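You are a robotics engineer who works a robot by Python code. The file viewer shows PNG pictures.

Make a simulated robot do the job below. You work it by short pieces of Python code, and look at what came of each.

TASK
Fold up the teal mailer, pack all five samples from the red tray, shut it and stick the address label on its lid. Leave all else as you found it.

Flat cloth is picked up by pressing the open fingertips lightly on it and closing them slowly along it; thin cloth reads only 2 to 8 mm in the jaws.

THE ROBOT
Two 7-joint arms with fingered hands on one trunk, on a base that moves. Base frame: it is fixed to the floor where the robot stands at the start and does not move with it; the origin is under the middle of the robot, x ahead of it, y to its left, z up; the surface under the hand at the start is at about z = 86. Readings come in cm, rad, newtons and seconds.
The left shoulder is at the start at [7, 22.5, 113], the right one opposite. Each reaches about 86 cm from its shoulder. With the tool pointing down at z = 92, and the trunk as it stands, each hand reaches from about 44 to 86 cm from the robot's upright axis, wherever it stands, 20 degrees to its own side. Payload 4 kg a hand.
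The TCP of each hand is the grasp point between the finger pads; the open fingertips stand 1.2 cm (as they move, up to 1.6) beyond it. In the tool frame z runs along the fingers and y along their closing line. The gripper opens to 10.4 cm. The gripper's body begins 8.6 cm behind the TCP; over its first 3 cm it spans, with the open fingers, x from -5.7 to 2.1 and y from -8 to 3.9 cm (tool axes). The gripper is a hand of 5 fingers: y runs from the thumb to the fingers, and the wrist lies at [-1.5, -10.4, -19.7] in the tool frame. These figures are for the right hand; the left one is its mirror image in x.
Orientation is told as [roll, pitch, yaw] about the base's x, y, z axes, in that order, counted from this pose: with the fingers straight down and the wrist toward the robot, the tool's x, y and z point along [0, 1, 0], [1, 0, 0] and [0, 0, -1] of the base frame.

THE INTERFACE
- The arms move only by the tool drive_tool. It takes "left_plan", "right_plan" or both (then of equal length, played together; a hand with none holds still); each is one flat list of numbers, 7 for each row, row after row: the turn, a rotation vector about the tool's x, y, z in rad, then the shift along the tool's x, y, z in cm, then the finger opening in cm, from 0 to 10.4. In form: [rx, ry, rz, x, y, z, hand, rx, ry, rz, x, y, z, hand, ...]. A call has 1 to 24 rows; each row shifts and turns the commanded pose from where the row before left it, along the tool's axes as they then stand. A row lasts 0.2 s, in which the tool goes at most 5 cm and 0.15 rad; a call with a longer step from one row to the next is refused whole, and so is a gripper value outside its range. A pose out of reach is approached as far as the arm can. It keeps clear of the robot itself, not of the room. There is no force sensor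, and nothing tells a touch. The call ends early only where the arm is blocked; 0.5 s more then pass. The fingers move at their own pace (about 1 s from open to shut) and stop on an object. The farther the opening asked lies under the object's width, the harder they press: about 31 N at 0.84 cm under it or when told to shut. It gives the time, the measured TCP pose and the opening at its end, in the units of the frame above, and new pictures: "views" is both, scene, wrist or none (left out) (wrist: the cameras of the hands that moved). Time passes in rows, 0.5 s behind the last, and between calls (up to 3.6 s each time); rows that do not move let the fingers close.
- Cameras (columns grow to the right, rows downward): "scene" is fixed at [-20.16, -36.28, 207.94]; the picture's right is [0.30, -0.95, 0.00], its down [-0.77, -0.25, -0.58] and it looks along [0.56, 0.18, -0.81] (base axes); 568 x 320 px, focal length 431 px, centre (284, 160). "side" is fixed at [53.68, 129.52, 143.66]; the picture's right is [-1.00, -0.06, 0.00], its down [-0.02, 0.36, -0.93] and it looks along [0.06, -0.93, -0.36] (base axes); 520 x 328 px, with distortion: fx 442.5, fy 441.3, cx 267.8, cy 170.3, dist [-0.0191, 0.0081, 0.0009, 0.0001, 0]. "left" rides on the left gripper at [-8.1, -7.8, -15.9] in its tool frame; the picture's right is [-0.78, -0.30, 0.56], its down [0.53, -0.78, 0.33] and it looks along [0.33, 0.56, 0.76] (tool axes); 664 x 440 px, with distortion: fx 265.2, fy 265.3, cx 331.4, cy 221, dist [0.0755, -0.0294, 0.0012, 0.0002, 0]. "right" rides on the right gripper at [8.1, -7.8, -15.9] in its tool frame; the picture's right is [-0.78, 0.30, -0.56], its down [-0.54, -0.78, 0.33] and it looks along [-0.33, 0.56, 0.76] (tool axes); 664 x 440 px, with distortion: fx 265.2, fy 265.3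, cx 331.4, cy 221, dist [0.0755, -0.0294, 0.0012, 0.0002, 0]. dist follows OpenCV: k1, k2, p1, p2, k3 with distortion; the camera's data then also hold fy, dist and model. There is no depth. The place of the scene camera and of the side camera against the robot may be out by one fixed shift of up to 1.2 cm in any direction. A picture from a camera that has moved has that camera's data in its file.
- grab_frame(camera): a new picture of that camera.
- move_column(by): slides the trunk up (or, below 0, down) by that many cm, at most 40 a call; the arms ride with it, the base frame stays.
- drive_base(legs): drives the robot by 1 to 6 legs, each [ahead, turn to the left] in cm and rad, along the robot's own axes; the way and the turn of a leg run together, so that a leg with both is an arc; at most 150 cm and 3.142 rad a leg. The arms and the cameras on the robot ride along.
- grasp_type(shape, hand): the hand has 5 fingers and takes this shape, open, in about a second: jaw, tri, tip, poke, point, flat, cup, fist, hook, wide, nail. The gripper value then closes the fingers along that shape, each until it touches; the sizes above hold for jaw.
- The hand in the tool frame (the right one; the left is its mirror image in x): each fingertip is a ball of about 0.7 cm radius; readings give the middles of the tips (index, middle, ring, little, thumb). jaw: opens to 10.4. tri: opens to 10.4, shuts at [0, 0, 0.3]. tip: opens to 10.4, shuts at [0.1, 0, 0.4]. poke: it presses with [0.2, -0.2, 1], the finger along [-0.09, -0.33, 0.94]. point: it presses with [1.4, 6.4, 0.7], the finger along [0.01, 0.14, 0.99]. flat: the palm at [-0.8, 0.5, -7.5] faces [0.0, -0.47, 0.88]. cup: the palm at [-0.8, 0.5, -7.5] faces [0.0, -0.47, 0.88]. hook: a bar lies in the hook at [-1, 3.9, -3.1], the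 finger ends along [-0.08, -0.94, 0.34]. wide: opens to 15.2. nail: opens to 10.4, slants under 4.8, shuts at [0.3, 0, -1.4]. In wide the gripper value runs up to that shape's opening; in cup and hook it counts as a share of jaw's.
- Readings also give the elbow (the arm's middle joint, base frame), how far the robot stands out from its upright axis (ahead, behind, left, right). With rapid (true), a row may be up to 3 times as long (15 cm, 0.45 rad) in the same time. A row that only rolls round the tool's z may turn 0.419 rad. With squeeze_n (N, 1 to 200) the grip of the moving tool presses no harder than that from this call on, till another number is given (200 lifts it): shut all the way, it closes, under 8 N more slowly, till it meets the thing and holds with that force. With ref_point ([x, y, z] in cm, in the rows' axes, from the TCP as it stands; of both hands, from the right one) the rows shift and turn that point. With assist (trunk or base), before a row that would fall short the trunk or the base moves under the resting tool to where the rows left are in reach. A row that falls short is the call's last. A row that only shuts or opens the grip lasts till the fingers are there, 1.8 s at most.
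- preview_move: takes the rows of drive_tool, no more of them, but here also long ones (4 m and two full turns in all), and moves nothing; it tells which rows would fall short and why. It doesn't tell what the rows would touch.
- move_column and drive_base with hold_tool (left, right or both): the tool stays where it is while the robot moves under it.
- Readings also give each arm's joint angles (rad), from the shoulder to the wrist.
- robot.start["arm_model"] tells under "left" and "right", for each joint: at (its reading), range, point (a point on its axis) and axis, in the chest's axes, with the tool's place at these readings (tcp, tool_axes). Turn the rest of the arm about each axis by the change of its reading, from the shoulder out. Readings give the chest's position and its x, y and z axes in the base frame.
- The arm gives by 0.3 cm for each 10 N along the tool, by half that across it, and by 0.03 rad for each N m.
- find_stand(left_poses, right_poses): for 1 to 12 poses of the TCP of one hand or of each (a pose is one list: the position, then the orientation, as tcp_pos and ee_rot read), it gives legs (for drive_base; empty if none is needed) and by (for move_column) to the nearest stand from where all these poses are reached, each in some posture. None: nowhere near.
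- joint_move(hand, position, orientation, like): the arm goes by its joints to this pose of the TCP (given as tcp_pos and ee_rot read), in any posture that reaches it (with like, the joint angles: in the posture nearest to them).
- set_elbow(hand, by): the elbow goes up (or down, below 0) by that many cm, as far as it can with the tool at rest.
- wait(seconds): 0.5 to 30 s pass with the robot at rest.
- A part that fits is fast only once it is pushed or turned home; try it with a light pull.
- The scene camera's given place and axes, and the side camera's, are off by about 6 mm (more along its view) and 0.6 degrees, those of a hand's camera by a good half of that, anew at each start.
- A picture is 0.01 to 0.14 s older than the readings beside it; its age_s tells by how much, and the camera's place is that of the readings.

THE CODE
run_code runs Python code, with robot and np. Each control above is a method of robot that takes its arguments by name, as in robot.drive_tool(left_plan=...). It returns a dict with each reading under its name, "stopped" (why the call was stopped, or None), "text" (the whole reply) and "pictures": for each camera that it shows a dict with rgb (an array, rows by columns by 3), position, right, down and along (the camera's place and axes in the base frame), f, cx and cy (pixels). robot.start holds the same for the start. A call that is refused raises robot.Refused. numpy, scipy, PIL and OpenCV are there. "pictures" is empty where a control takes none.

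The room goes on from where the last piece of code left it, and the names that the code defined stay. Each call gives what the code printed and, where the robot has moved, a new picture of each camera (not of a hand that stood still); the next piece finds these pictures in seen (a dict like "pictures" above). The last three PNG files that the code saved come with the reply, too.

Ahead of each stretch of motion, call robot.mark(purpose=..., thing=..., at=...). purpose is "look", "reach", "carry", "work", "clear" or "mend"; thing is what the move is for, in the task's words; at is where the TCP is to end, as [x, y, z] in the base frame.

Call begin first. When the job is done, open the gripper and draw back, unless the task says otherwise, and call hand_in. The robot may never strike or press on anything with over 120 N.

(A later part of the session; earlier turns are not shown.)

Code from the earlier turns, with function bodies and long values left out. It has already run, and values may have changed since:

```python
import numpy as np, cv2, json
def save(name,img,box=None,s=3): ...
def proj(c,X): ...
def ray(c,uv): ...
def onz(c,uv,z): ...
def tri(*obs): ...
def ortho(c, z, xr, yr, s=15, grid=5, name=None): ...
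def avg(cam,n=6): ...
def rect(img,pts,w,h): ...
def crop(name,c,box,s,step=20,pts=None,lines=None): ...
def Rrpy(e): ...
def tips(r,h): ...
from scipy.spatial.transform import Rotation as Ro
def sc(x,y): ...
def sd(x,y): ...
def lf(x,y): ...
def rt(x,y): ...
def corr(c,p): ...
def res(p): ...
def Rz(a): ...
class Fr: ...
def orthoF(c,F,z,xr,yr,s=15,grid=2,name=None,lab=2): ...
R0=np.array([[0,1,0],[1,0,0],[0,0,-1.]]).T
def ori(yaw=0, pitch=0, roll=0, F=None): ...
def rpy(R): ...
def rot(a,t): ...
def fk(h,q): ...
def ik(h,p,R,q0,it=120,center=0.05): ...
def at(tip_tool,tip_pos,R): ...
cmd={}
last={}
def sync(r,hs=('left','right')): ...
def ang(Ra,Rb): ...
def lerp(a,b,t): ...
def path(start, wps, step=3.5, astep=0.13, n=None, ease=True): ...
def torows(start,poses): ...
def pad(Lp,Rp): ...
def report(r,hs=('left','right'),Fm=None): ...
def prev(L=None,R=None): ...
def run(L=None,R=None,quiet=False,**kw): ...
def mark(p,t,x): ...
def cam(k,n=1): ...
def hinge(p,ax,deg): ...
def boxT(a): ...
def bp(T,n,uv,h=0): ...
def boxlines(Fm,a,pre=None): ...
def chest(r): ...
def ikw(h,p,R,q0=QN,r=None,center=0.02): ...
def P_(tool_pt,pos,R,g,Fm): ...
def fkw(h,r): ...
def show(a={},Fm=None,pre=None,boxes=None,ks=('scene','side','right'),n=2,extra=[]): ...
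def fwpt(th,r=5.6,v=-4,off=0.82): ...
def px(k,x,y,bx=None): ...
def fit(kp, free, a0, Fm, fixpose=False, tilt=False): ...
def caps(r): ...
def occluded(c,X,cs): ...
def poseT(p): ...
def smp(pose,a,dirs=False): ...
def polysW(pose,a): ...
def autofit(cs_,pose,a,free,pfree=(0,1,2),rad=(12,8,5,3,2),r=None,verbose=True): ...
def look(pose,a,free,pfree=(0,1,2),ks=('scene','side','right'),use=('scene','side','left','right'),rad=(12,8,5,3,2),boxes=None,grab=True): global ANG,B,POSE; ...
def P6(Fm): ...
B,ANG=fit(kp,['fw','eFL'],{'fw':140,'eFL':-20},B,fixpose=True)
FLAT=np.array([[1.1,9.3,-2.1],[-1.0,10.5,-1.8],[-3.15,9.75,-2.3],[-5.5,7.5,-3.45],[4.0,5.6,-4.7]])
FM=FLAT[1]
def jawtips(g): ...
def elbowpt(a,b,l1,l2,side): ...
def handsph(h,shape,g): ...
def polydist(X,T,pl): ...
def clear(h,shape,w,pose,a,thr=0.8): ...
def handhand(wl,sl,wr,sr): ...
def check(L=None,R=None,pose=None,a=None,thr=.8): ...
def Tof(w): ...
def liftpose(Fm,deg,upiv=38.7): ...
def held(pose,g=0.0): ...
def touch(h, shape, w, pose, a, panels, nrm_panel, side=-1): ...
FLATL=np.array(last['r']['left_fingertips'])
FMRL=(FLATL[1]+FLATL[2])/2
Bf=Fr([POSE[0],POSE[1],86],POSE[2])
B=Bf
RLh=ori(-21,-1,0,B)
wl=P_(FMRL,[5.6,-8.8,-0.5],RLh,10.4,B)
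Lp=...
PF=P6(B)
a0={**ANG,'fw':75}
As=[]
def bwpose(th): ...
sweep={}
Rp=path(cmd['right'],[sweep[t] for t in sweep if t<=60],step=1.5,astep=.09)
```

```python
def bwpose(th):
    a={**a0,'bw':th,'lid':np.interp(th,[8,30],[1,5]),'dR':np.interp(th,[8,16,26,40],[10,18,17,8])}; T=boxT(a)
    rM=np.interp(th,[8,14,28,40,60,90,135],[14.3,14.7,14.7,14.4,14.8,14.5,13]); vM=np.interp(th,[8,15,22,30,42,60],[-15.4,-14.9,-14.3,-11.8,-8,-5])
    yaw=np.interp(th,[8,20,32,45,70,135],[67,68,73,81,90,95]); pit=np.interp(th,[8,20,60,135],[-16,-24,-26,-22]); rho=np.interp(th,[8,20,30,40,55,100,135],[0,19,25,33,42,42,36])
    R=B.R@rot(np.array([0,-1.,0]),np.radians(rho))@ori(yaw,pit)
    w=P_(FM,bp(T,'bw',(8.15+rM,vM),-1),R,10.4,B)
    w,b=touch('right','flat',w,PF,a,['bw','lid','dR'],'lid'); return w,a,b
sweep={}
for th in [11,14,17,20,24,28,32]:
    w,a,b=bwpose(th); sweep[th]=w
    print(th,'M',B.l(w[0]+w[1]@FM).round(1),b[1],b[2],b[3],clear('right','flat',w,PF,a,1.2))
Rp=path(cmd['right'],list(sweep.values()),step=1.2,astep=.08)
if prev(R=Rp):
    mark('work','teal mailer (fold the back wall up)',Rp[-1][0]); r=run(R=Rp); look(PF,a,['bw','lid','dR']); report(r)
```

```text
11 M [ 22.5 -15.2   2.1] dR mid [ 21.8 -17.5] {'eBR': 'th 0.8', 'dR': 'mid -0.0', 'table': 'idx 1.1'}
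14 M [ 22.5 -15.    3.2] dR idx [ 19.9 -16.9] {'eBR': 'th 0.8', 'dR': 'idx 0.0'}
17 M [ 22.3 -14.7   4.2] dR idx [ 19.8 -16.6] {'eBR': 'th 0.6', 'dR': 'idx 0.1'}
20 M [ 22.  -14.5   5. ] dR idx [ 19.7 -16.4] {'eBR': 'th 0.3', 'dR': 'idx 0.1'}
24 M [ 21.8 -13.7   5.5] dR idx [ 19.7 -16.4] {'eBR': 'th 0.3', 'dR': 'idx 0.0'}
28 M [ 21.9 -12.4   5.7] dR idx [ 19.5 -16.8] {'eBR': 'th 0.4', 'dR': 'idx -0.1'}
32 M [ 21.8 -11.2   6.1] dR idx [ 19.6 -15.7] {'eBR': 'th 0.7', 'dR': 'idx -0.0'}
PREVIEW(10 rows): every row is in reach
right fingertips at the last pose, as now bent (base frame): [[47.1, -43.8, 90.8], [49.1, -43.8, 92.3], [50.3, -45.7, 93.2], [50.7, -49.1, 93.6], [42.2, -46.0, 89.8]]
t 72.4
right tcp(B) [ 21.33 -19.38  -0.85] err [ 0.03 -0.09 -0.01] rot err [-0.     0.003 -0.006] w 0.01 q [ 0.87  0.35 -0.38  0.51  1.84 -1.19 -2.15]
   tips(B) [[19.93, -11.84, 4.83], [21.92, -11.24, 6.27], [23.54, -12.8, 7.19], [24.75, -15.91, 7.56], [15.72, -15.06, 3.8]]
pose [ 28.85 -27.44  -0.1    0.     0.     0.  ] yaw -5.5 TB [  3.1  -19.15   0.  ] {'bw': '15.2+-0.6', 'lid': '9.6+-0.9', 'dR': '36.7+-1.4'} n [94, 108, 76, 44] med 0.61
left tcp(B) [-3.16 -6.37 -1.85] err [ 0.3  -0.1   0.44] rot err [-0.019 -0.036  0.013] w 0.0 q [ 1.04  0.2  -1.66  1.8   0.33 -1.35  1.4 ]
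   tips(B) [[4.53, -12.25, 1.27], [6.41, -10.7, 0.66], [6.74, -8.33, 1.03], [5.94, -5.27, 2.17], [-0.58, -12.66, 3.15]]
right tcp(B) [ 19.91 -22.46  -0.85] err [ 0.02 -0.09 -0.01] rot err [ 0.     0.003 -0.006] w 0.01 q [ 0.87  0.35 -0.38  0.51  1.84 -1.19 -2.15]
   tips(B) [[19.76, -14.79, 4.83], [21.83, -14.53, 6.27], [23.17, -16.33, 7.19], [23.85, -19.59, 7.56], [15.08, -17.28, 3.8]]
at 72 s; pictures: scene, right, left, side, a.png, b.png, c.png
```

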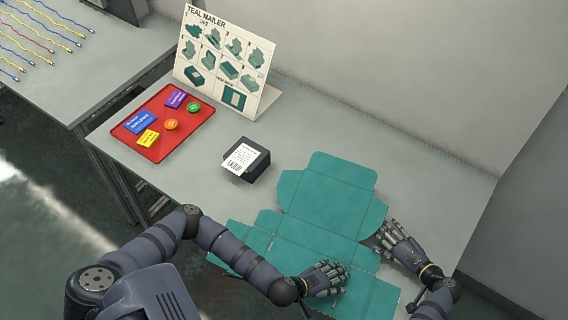

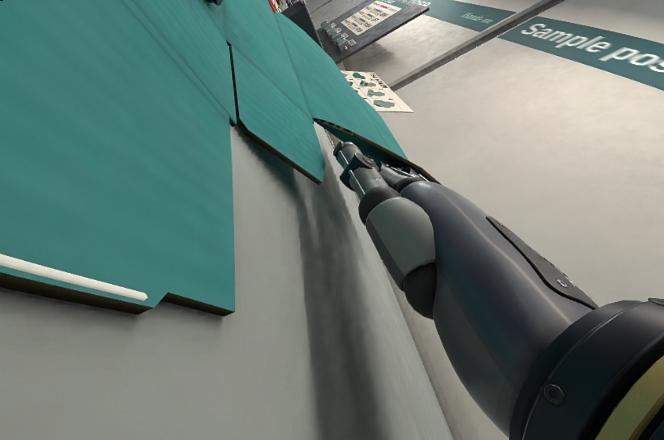

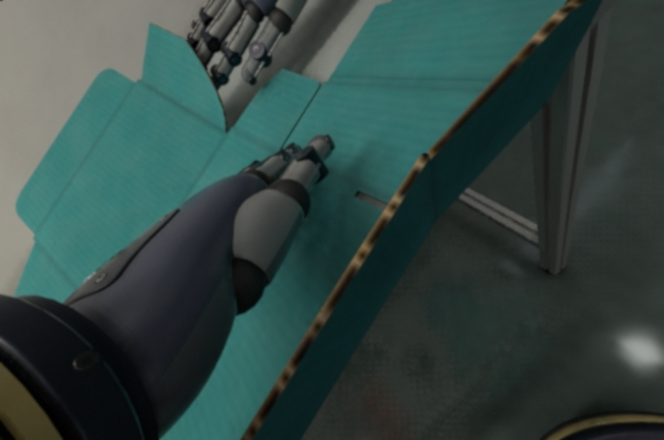

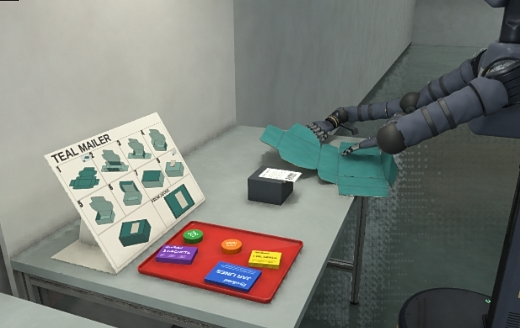

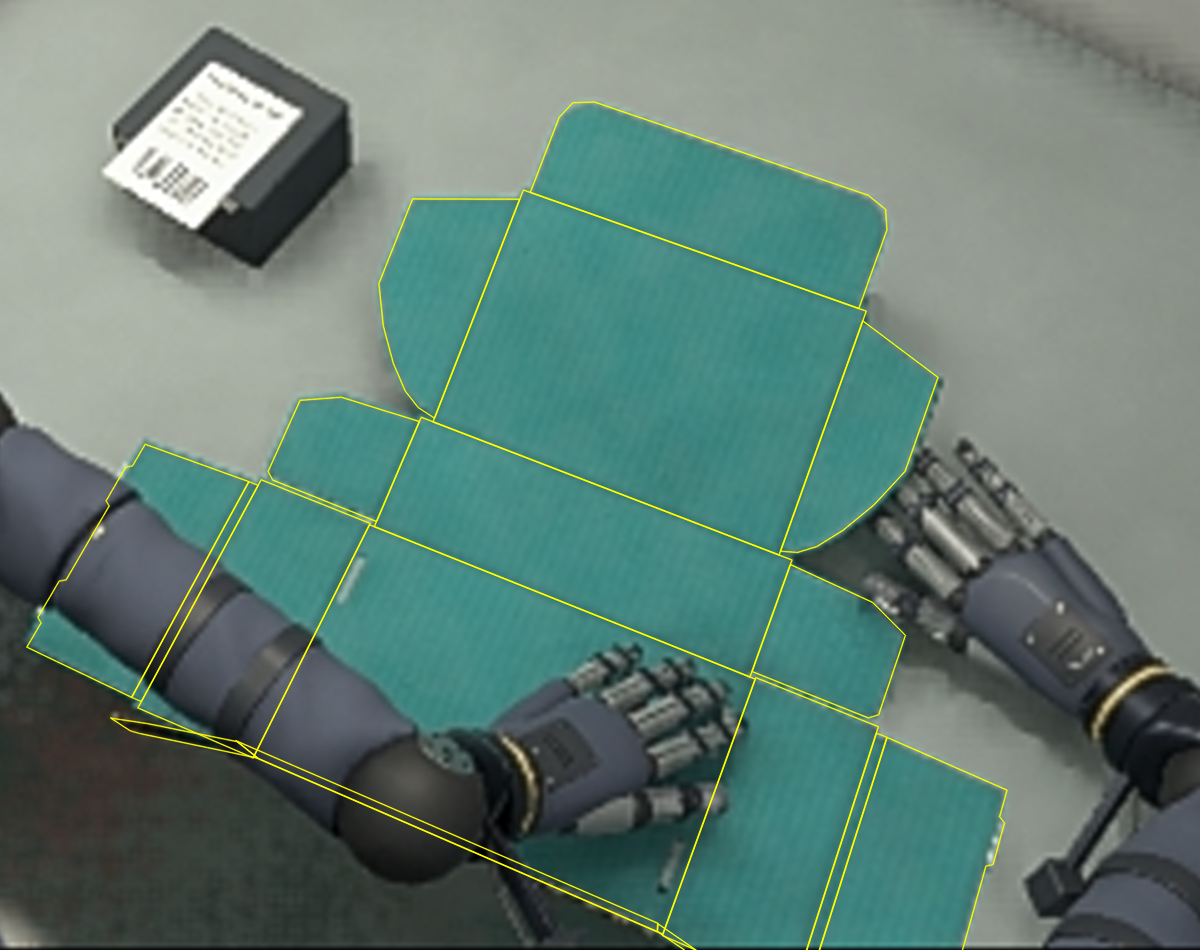

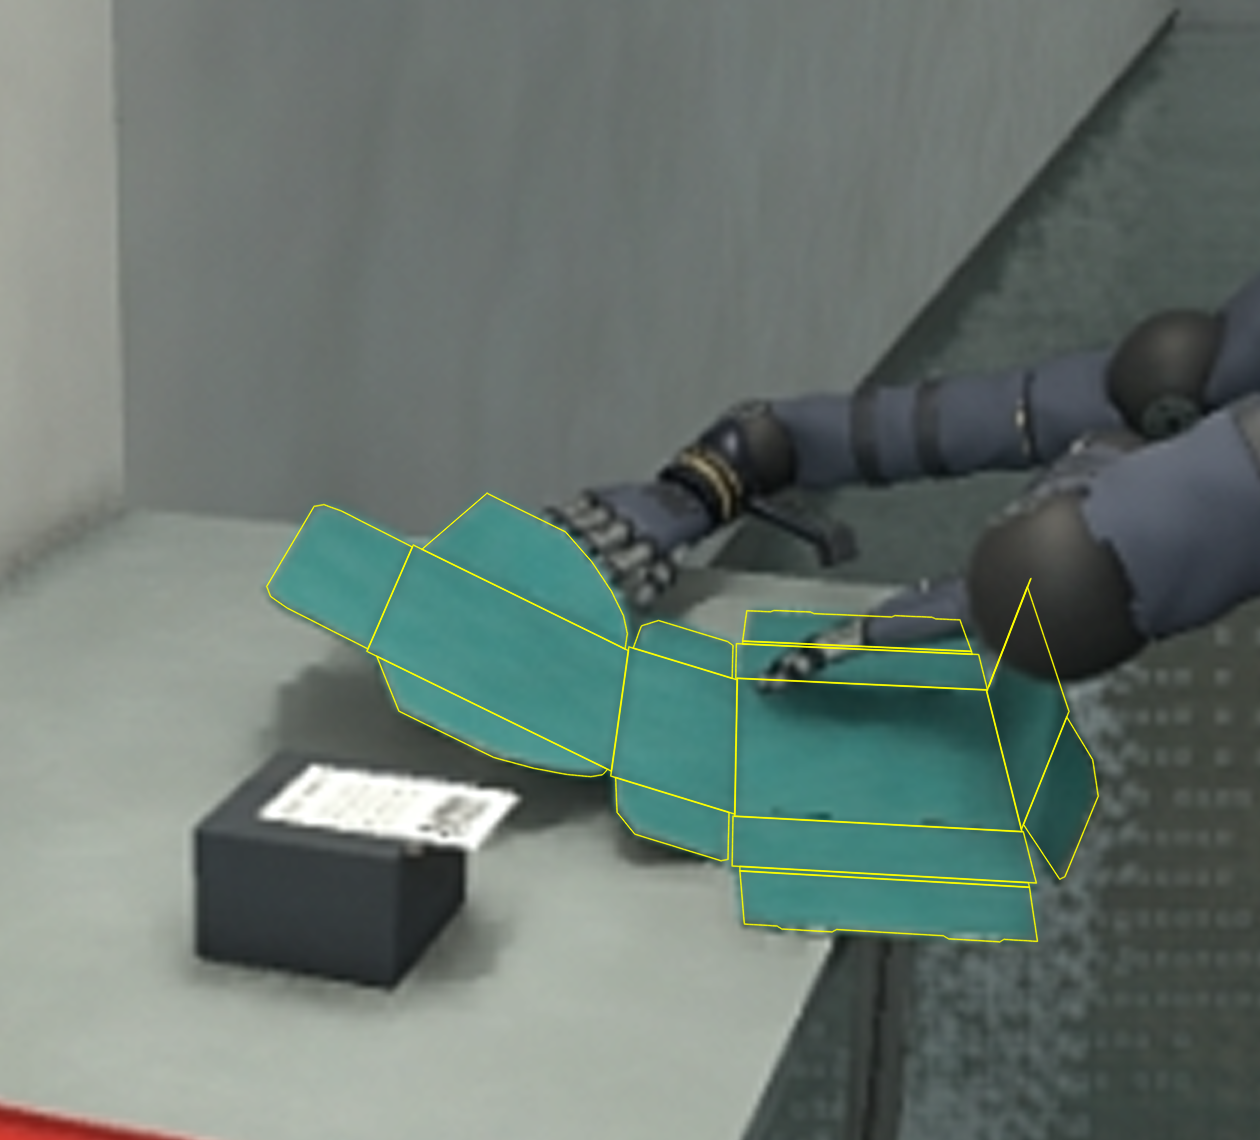

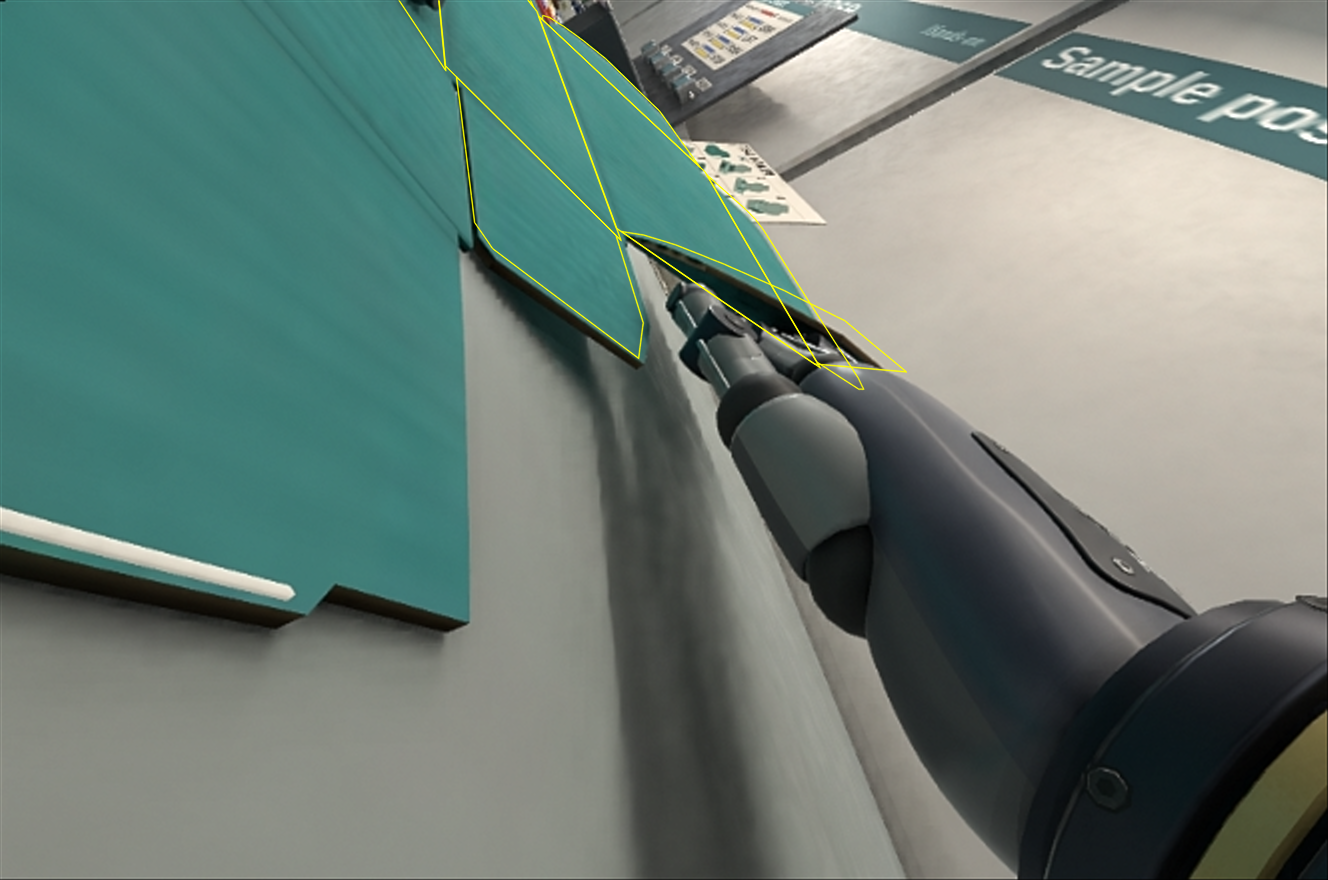

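```python
PF=P6(B); a0={**ANG,'dR':20}
r=last['r']; TL=tips(r,'left'); cL=(TL[1]+TL[2])/2; print(B.l(cL))
p0,Rr,g=cmd['left']; tipc=p0+Rr@FMRL; print('commanded tips',B.l(tipc))
def Lhold(pit,z): 
    R=Rr@rot(np.array([-1.,0,0]),np.radians(-(pit+1))) ; return (np.r_[tipc[:2],86+z]-R@FMRL,R,10.4)
w=Lhold(20,-1.2); print(np.degrees(Ro.from_matrix(B.R.T@w[1]@R0.T).as_euler('ZYX')),B.l(w[0]+FLATL@w[1].T).round(1).tolist(),clear('left','flat',w,PF,ANG,1))
Lp=path(cmd['left'],[w],astep=.09)
Ra=B.R@rot(np.array([0,-1.,0]),np.radians(3))@ori(61,-18)
wa=P_(FM,[21.0,-14.0,1.7],Ra,10.4,B); wb=P_(FM,[20.8,-9.3,1.45],Ra,10.4,B)
for ww,aa in ((wa,{**a0,'bw':9,'lid':4,'dR':24}),(wb,{**a0,'bw':10,'lid':4,'dR':26})):
    print(ikw('right',ww[0],ww[1])[:3],B.l(ww[0]+FLAT@ww[1].T).round(1).tolist(),clear('right','flat',ww,PF,aa,1.2),handhand(w,'flat',ww,'flat'))
Rp=path(cmd['right'],[wa],step=1.2,astep=.09); prev(Lp,Rp)
```

```text
[ 6.574 -9.518  0.848]
commanded tips [ 5.822 -9.413 -0.5  ]
[-31.187  20.      0.   ] [[4.0, -12.0, -0.8], [5.6, -10.5, -1.5], [6.0, -8.3, -0.9], [5.9, -5.6, 1.1], [-0.2, -13.6, 3.1]] {'base': 'ring -0.8', 'bw': 'ring 0.8', 'sR': 'idx -0.2', 'table': 'mid -0.7'}
(array([ 0.883,  0.405, -0.579,  0.616,  1.71 , -1.2  , -1.602]), np.float64(2.321604829555284e-08), np.float64(0.5809603662190199)) [[18.6, -14.1, 1.5], [21.0, -14.0, 1.7], [22.4, -15.8, 2.0], [23.3, -19.1, 2.5], [13.9, -16.4, 2.6]] {'eBR': 'th 0.6', 'dR': 'idx 0.0', 'table': 'idx 0.8'} mid/th 9.0
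(array([ 0.815,  0.406, -0.637,  0.801,  1.698, -1.101, -1.469]), np.float64(2.106776386515836e-08), np.float64(0.7665314736097634)) [[18.4, -9.4, 1.2], [20.8, -9.3, 1.5], [22.2, -11.1, 1.8], [23.1, -14.4, 2.2], [13.7, -11.7, 2.3]] {'bw': 'th 0.3', 'lid': 'mid -0.8', 'eBR': 'th 0.4', 'dR': 'ringP -0.9', 'table': 'idx 0.5'} ring/th 6.7
PREVIEW(7 rows): every row is in reach
left fingertips at the last pose, as now bent (base frame): [[32.3, -40.4, 85.7], [34.1, -38.9, 84.8], [34.8, -36.7, 85.5], [34.8, -33.9, 87.4], [28.0, -40.9, 89.1]]
right fingertips at the last pose, as now bent (base frame): [[46.0, -43.2, 87.5], [48.6, -43.3, 87.9], [49.9, -45.3, 88.2], [50.2, -48.8, 88.3], [41.1, -44.9, 88.6]]
at 72 s; pictures: scene, side
```

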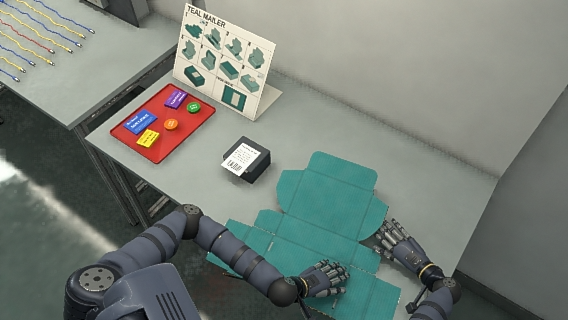

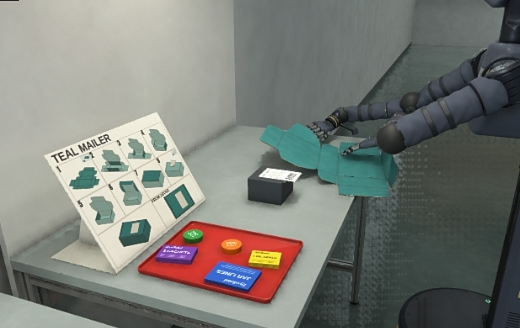

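```python
mark('mend','teal mailer (get the fingers under the lid itself)',wb[0])
r=run(L=Lp,R=[cmd['right']]*3+Rp); look(PF,{**a0,'bw':8,'lid':4,'dR':24},['bw','lid','dR'],ks=('left','side','right')); report(r)
```

```text
t 75.0
left tcp(B) [-3.26 -6.4   1.66] err [ 0.21 -0.13  1.1 ] rot err [-0.041 -0.069  0.02 ] w 0.0 q [ 1.15  0.13 -1.53  1.64  0.81 -1.44  1.18]
   tips(B) [[4.9, -12.47, 1.53], [6.58, -11.0, 0.73], [7.02, -8.5, 1.32], [6.62, -5.68, 3.12], [0.51, -13.33, 4.67]]
right tcp(B) [ 15.67 -21.65  -3.38] err [-0.16  0.12  0.15] rot err [-0.001  0.    -0.   ] w 0.01 q [ 0.87  0.39 -0.54  0.62  1.66 -1.21 -1.6 ]
   tips(B) [[18.48, -14.0, 1.58], [20.85, -13.91, 1.92], [22.48, -15.77, 2.25], [22.96, -19.01, 2.34], [13.68, -16.18, 2.77]]
pose [ 28.77 -27.49  -0.1    0.     0.     0.  ] yaw -5.5 TB [  3.03 -19.22   0.  ] {'bw': '7.2+-0.9', 'lid': '3.9+-1.3', 'dR': '31.9+-1.0'} n [152, 128, 60, 49] med 0.54
left tcp(B) [-3.18 -6.34  1.66] err [ 0.21 -0.13  1.1 ] rot err [-0.041 -0.069  0.02 ] w 0.0 q [ 1.15  0.13 -1.53  1.64  0.81 -1.44  1.18]
   tips(B) [[4.99, -12.42, 1.53], [6.67, -10.94, 0.73], [7.1, -8.44, 1.32], [6.7, -5.62, 3.12], [0.6, -13.28, 4.67]]
right tcp(B) [ 15.76 -21.58  -3.38] err [-0.16  0.12  0.15] rot err [-0.001  0.    -0.   ] w 0.01 q [ 0.87  0.39 -0.54  0.62  1.66 -1.21 -1.6 ]
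   tips(B) [[18.57, -13.94, 1.58], [20.94, -13.84, 1.92], [22.57, -15.7, 2.25], [23.05, -18.95, 2.34], [13.77, -16.12, 2.77]]
at 75 s; pictures: scene, right, left, side, a.png, b.png, c.png
```

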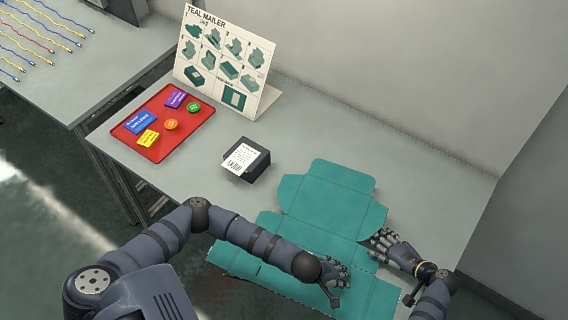

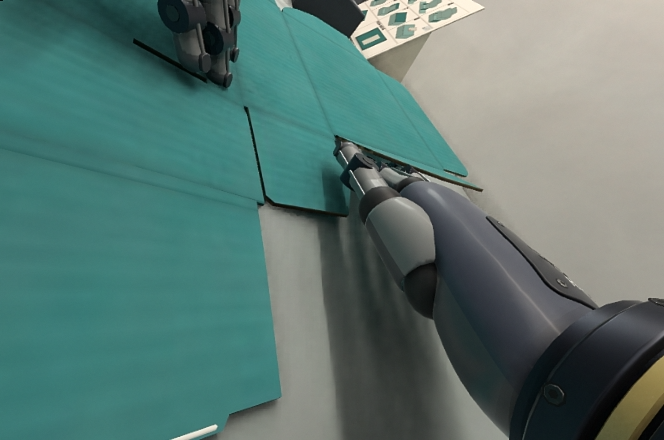

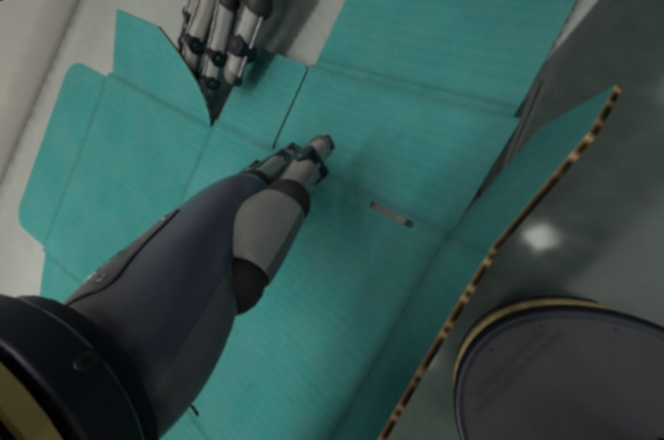

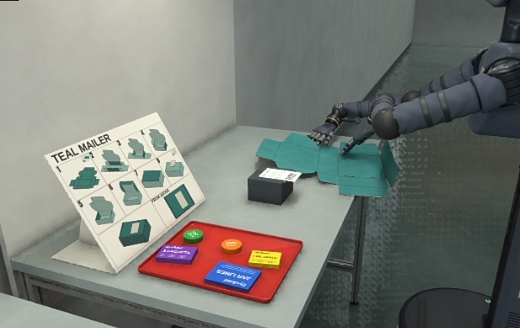

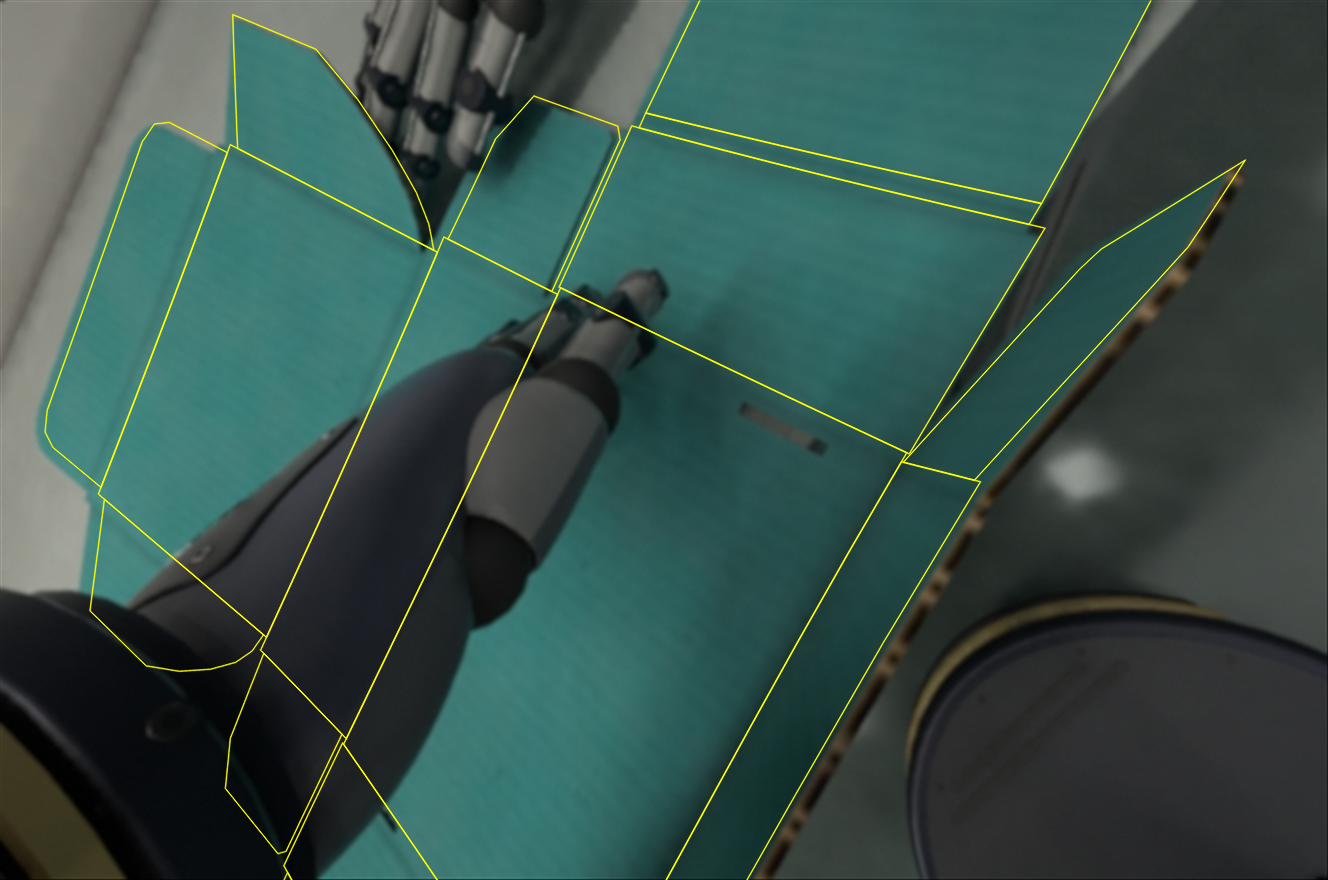

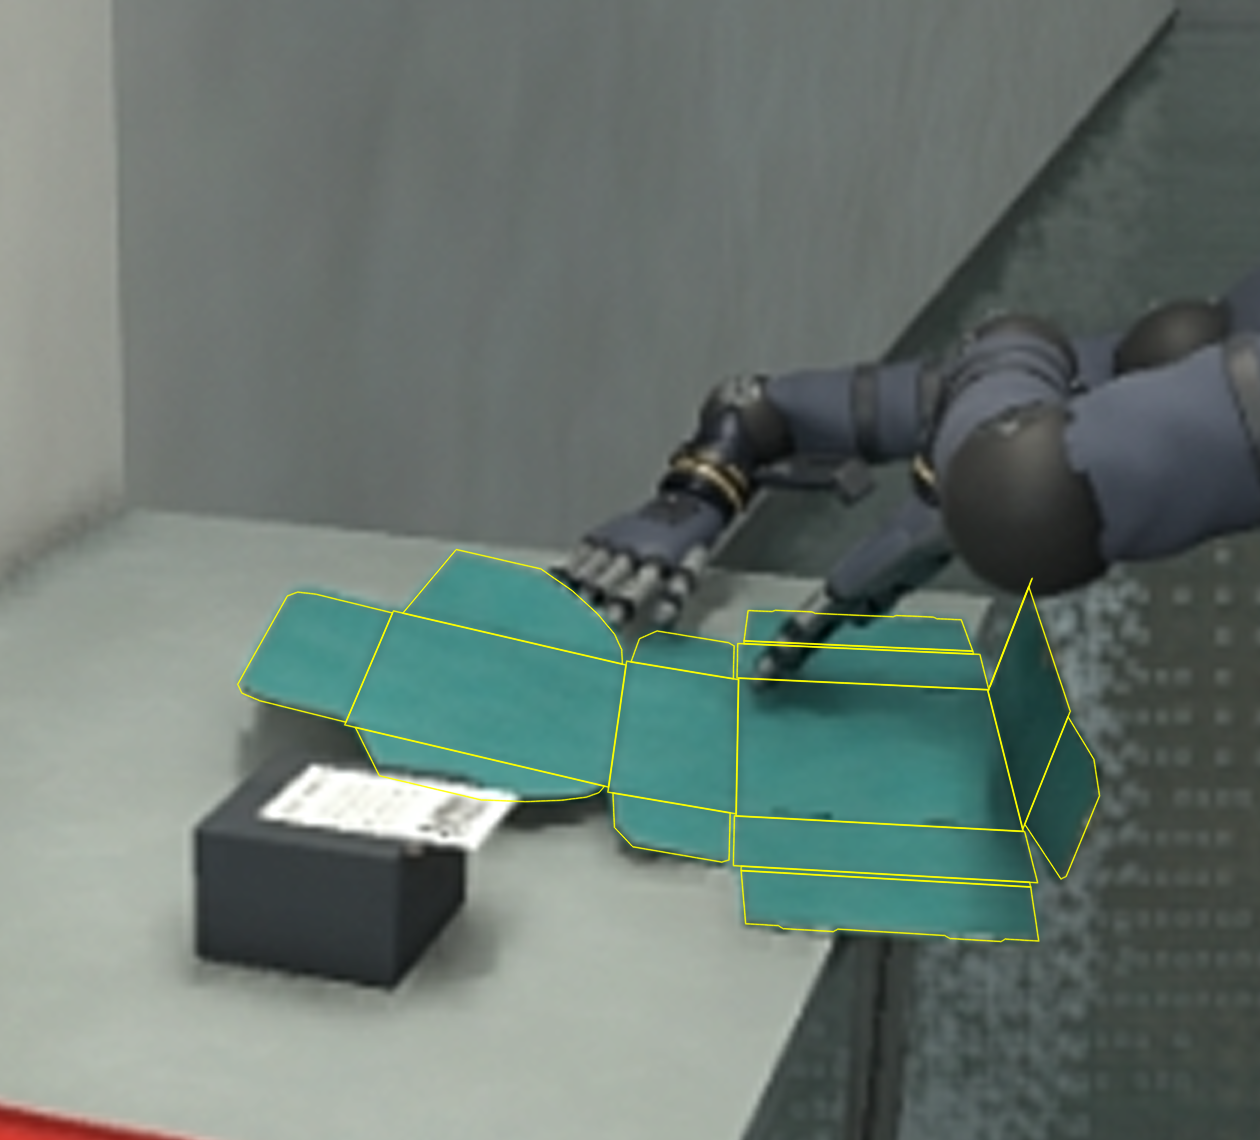

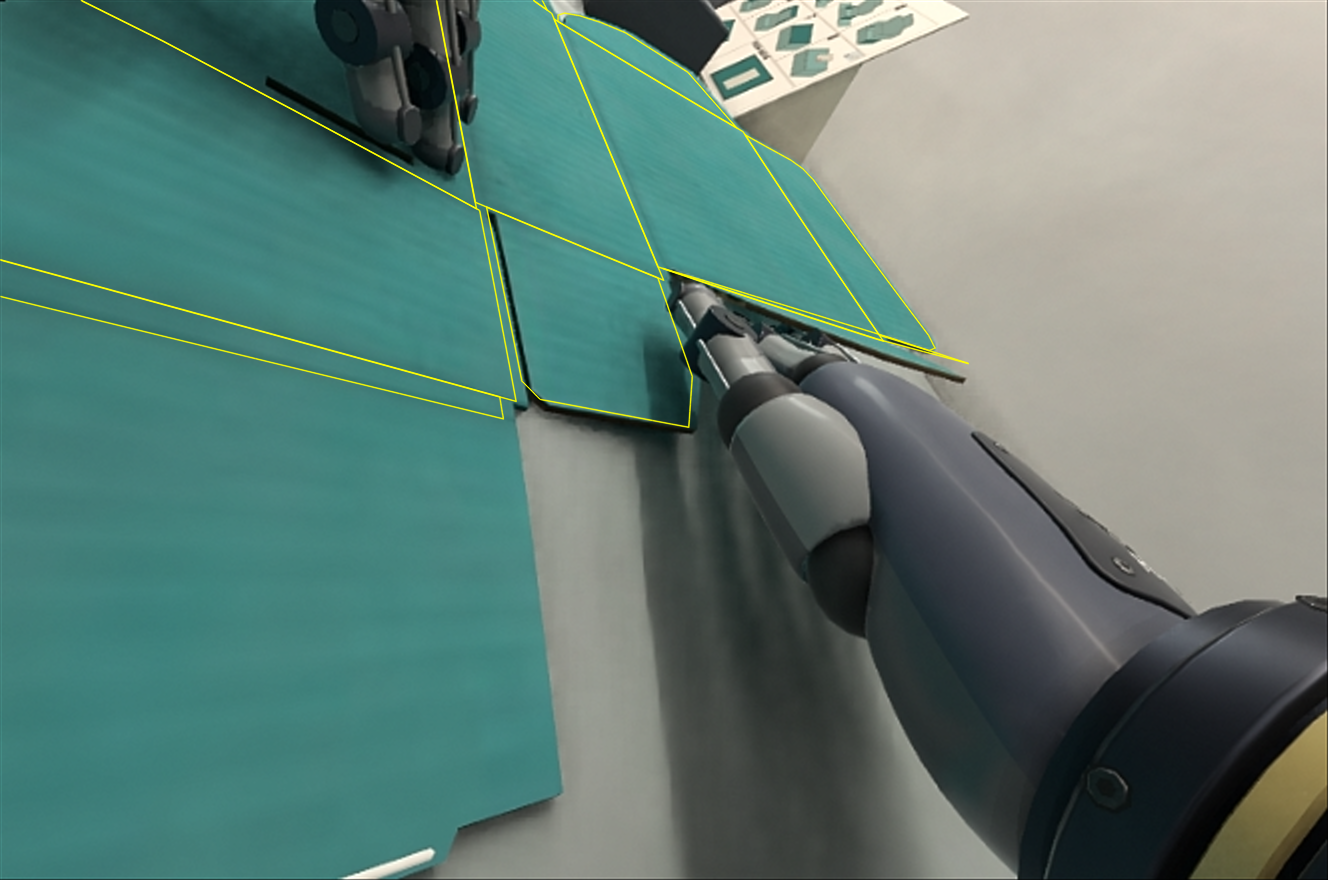

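```python
PF=P6(B); a0={**ANG,'fw':71,'dR':28}
Ra=B.R@rot(np.array([0,-1.,0]),np.radians(-3))@ori(61,-18)
w1=P_(FM,[21.2,-13.0,1.1],Ra,10.4,B); wb=P_(FM,[21.0,-9.3,1.05],Ra,10.4,B)
print(B.l(wb[0]+FLAT@wb[1].T).round(1).tolist(),clear('right','flat',wb,PF,{**a0,'bw':10},1))
Rp=path(cmd['right'],[w1,wb],step=1.1,astep=.08)
if prev(R=Rp):
    r=run(R=Rp); look(PF,{**a0,'bw':10},['bw','lid','dR'],ks=('left','side','right')); report(r,['right'])
```

```text
[[18.6, -9.4, 1.1], [21.0, -9.3, 1.0], [22.5, -11.1, 1.2], [23.3, -14.4, 1.6], [14.0, -11.7, 2.7]] {'bw': 'th 0.6', 'lid': 'idx -0.9', 'eBR': 'th 0.7', 'dR': 'mid -0.9', 'table': 'mid 0.3'}
PREVIEW(6 rows): every row is in reach
right fingertips at the last pose, as now bent (base frame): [[46.4, -38.5, 87.1], [48.8, -38.7, 87.1], [50.2, -40.7, 87.3], [50.5, -44.1, 87.4], [41.6, -40.3, 88.7]]
t 76.7
right tcp(B) [ 15.01 -17.08  -3.64] err [-0.29 -0.02 -0.03] rot err [ 0.003  0.003 -0.01 ] w 0.01 q [ 0.86  0.38 -0.64  0.74  1.64 -1.18 -1.38]
   tips(B) [[18.43, -9.41, 1.12], [20.89, -9.29, 1.16], [22.45, -11.29, 1.25], [22.98, -14.68, 1.33], [13.76, -11.63, 2.71]]
pose [ 27.66 -28.59   0.06   0.     0.     0.  ] yaw 3.4 TB [  2.3 -20.6   0. ] {'bw': '19.0+-0.7', 'lid': '0.3+-1.0', 'dR': '49.7+-1.1'} n [112, 108, 42, 52] med 0.54
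right tcp(B) [ 13.37 -18.17  -3.64] err [-0.29  0.02 -0.03] rot err [ 0.003  0.003 -0.01 ] w 0.01 q [ 0.86  0.38 -0.64  0.74  1.64 -1.18 -1.38]
   tips(B) [[17.93, -11.11, 1.12], [20.37, -11.37, 1.16], [21.61, -13.59, 1.25], [21.6, -17.02, 1.33], [12.97, -12.58, 2.71]]
at 77 s; pictures: scene, right, side, a.png, b.png, c.png
```

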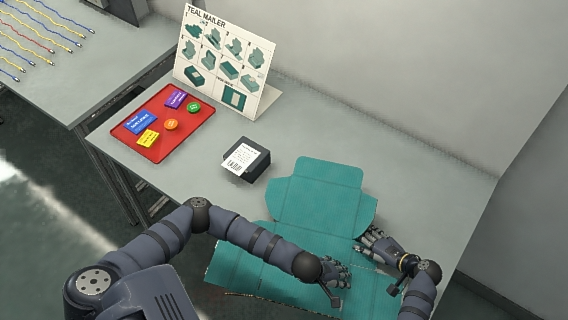

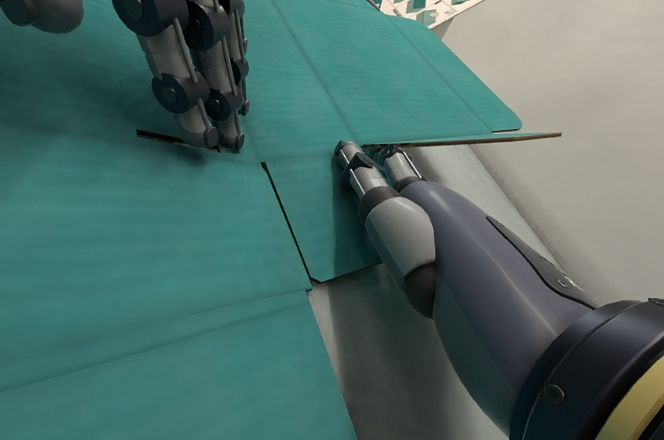

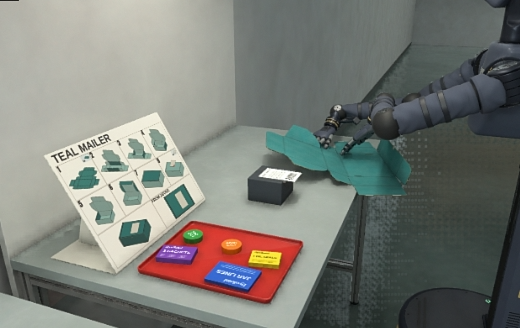

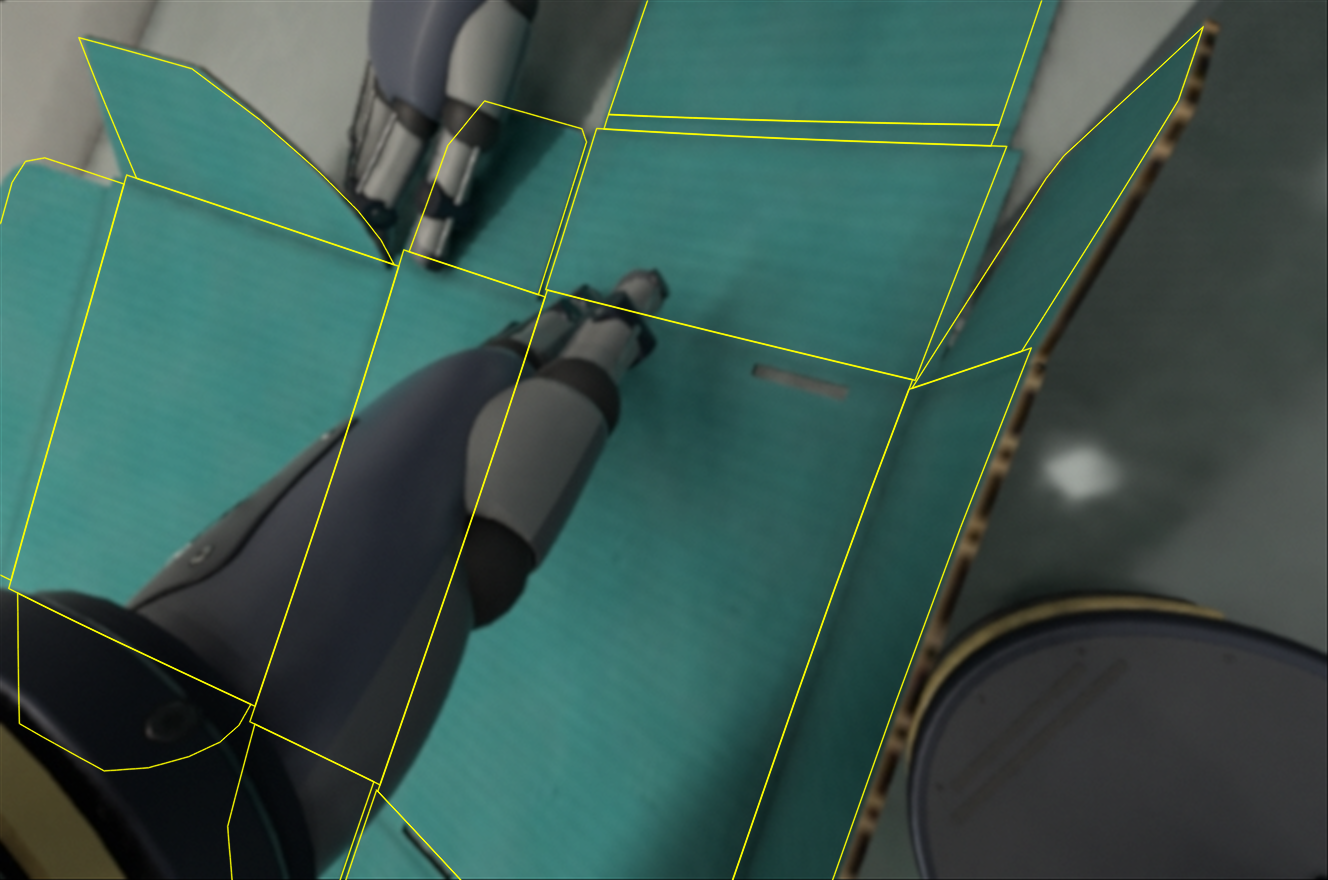

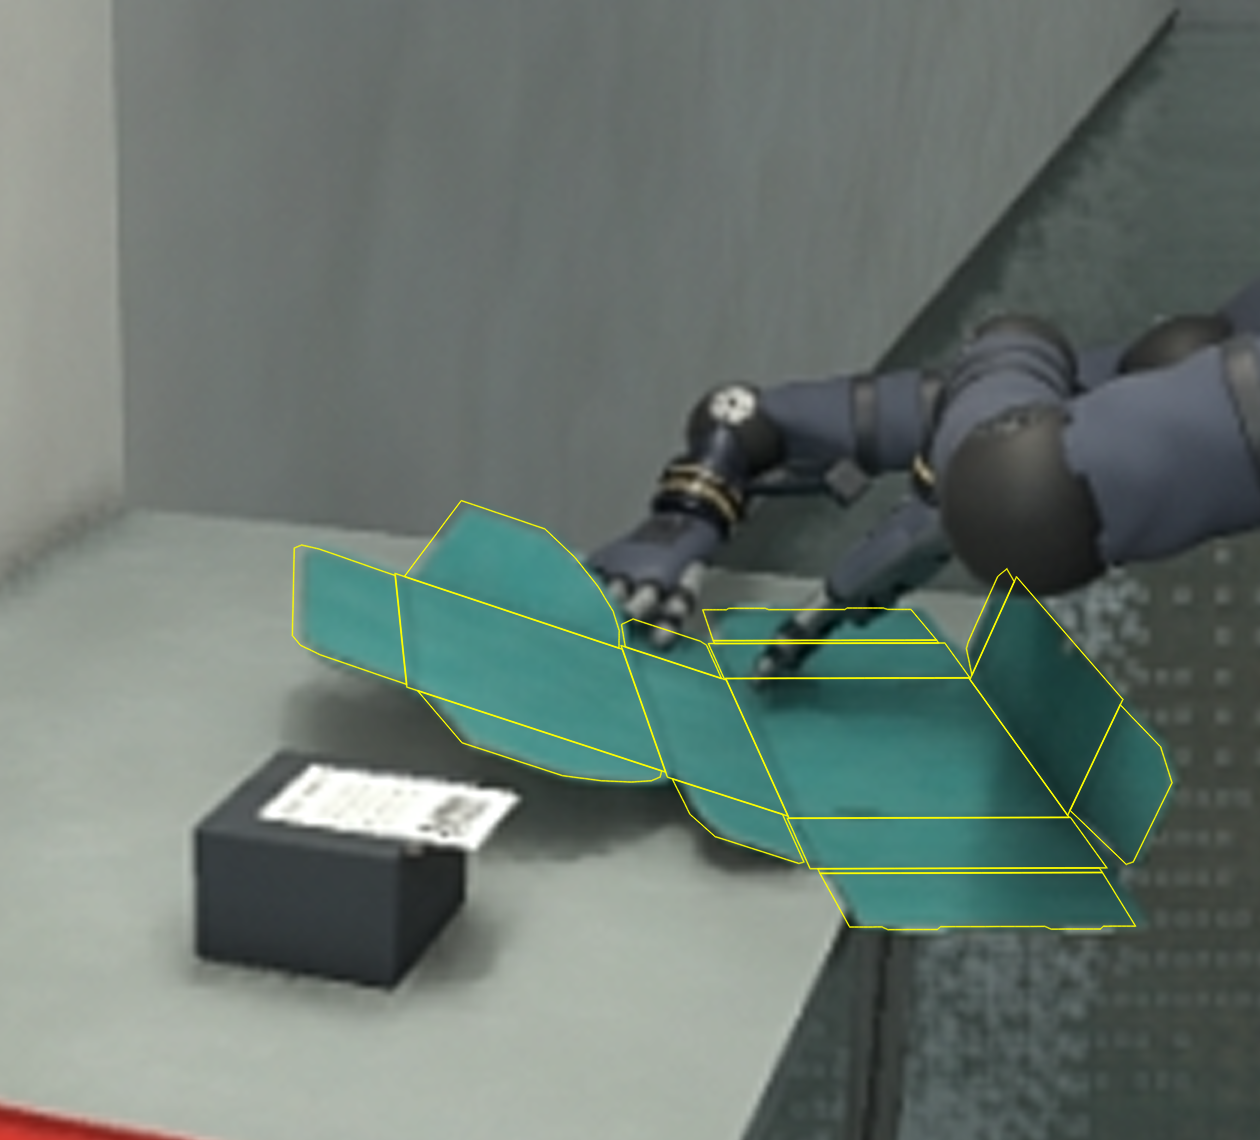

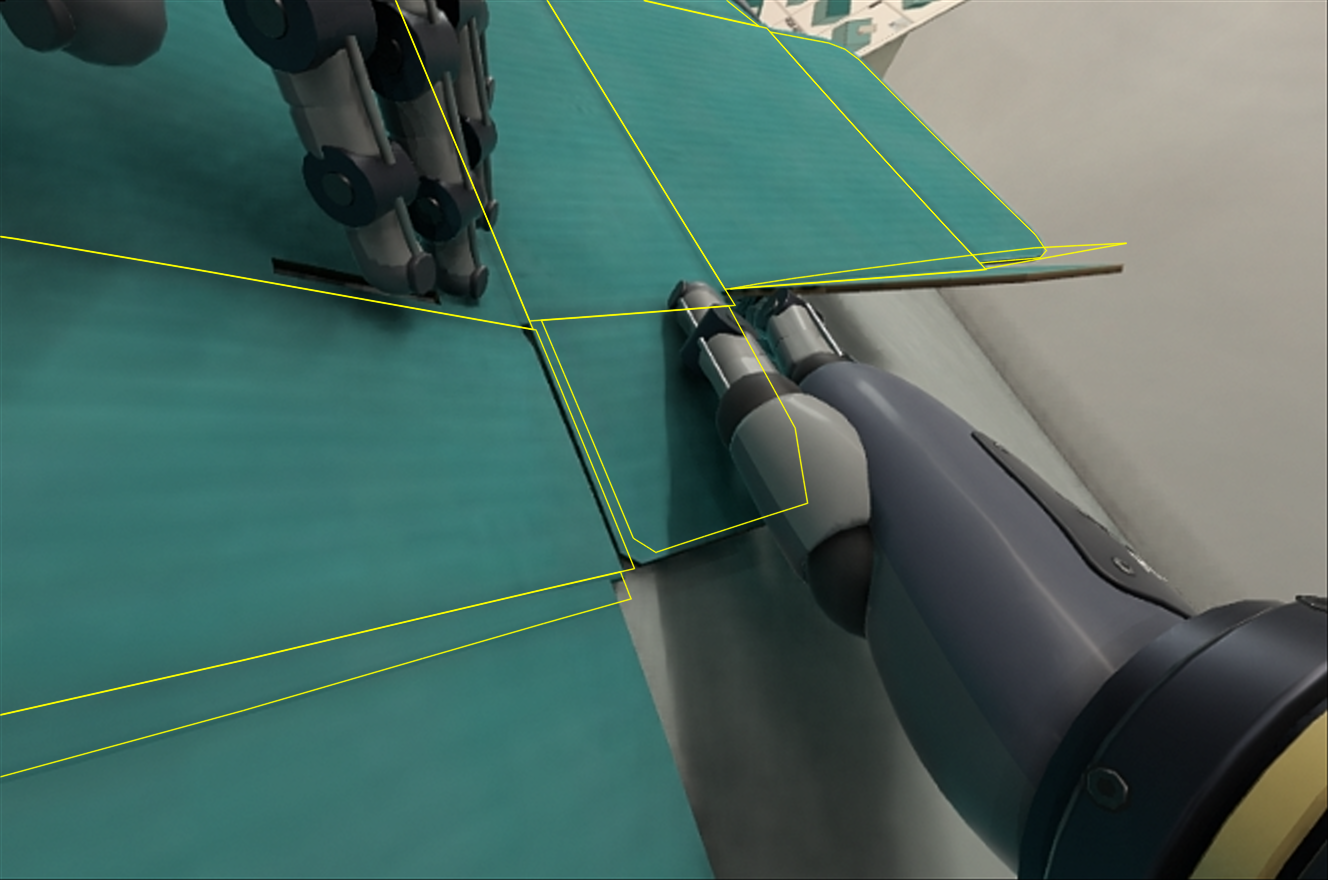

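```python
c=last['scene']; d=last['side']; e=last['right']; l=last['left']
kp=[(l,px('left',794,381),'base',(4.3,-12.0)),(l,px('left',1021,152),'sR',(-8.25,-20.2)),(l,px('left',394,266),'lid',(15.85,-11.5)),(l,px('left',80,38),'dR',(28.7,-18.1)),(l,px('left',200,68),'dR',(22.75,-18.1)),(l,px('left',1214,22),'eFR',(-13.9,-20)),
(e,px('right',530,329),'base',(8.35,-12.35)),(e,px('right',1122,268),'dR',(28.7,-18.1)),(e,px('right',618,599),'sR',(7.82,-20.85)),(e,px('right',727,291),'lid',(15.85,-11.5)),(e,px('right',990,264),'lid',(31.7,-11.2)),
(d,px('side',1149,928),'iL',(-7.55,28.1)),(d,px('side',858,930),'iL',(7.55,28.1)),(d,px('side',469,745),'dL',(28.7,18.1)),(d,px('side',466,504),'dR',(28.7,-18.1))]
kp[0]=(l,px('left',800,382),'base',(-4.35,-12.0))
B,ANG=fit(kp,['bw','lid','dR','fw'],{**ANG,'bw':15,'lid':3,'dR':46},B); POSE=P6(B); PF=POSE.copy()
report(last['r']); print(clear('right','flat',cmd['right'],PF,ANG,1))
look(PF,ANG,[],pfree=(),grab=False,ks=('left','scene','right'))
```

```text
o [ 27.36 -28.57  86.  ] yaw 3.2 table frame [  2.01 -20.67   0.  ] {'fw': 72.4, 'bw': 18.6, 'eFL': -11.0, 'eFR': -11.0, 'eBL': 0.0, 'eBR': 0.0, 'sL': 0.0, 'sR': 0.0, 'bL': 0.0, 'bR': 0.0, 'iL': 0.0, 'iR': 0.0, 'lid': 0.5, 'dL': 0.0, 'dR': 47.5, 'tuck': 0.8} res [ 5.   2.7  2.7  3.5  0.2  1.4  5.1 10.1  1.1  2.3  4.8  1.5  0.8  0.5  0.3]
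left tcp(B) [-2.53 -4.86  1.47] err [ 0.3  -0.23  0.91] rot err [-0.049 -0.064  0.016] w 0.0 q [ 1.16  0.12 -1.53  1.64  0.82 -1.44  1.18]
   tips(B) [[4.59, -12.12, 1.34], [6.48, -10.92, 0.54], [7.3, -8.52, 1.14], [7.34, -5.68, 2.94], [0.12, -12.3, 4.46]]
right tcp(B) [ 13.71 -18.16  -3.64] err [-0.29  0.02 -0.03] rot err [ 0.003  0.003 -0.01 ] w 0.01 q [ 0.86  0.38 -0.64  0.74  1.64 -1.18 -1.38]
   tips(B) [[18.26, -11.1, 1.12], [20.7, -11.35, 1.16], [21.94, -13.57, 1.25], [21.94, -16.99, 1.33], [13.3, -12.58, 2.71]]
{'bw': 'th -0.1', 'lid': 'idx 0.4', 'eBR': 'th -0.2', 'dR': 'idx 0.2', 'table': 'mid 0.3'}
at 77 s; pictures: a.png, b.png, c.png
```

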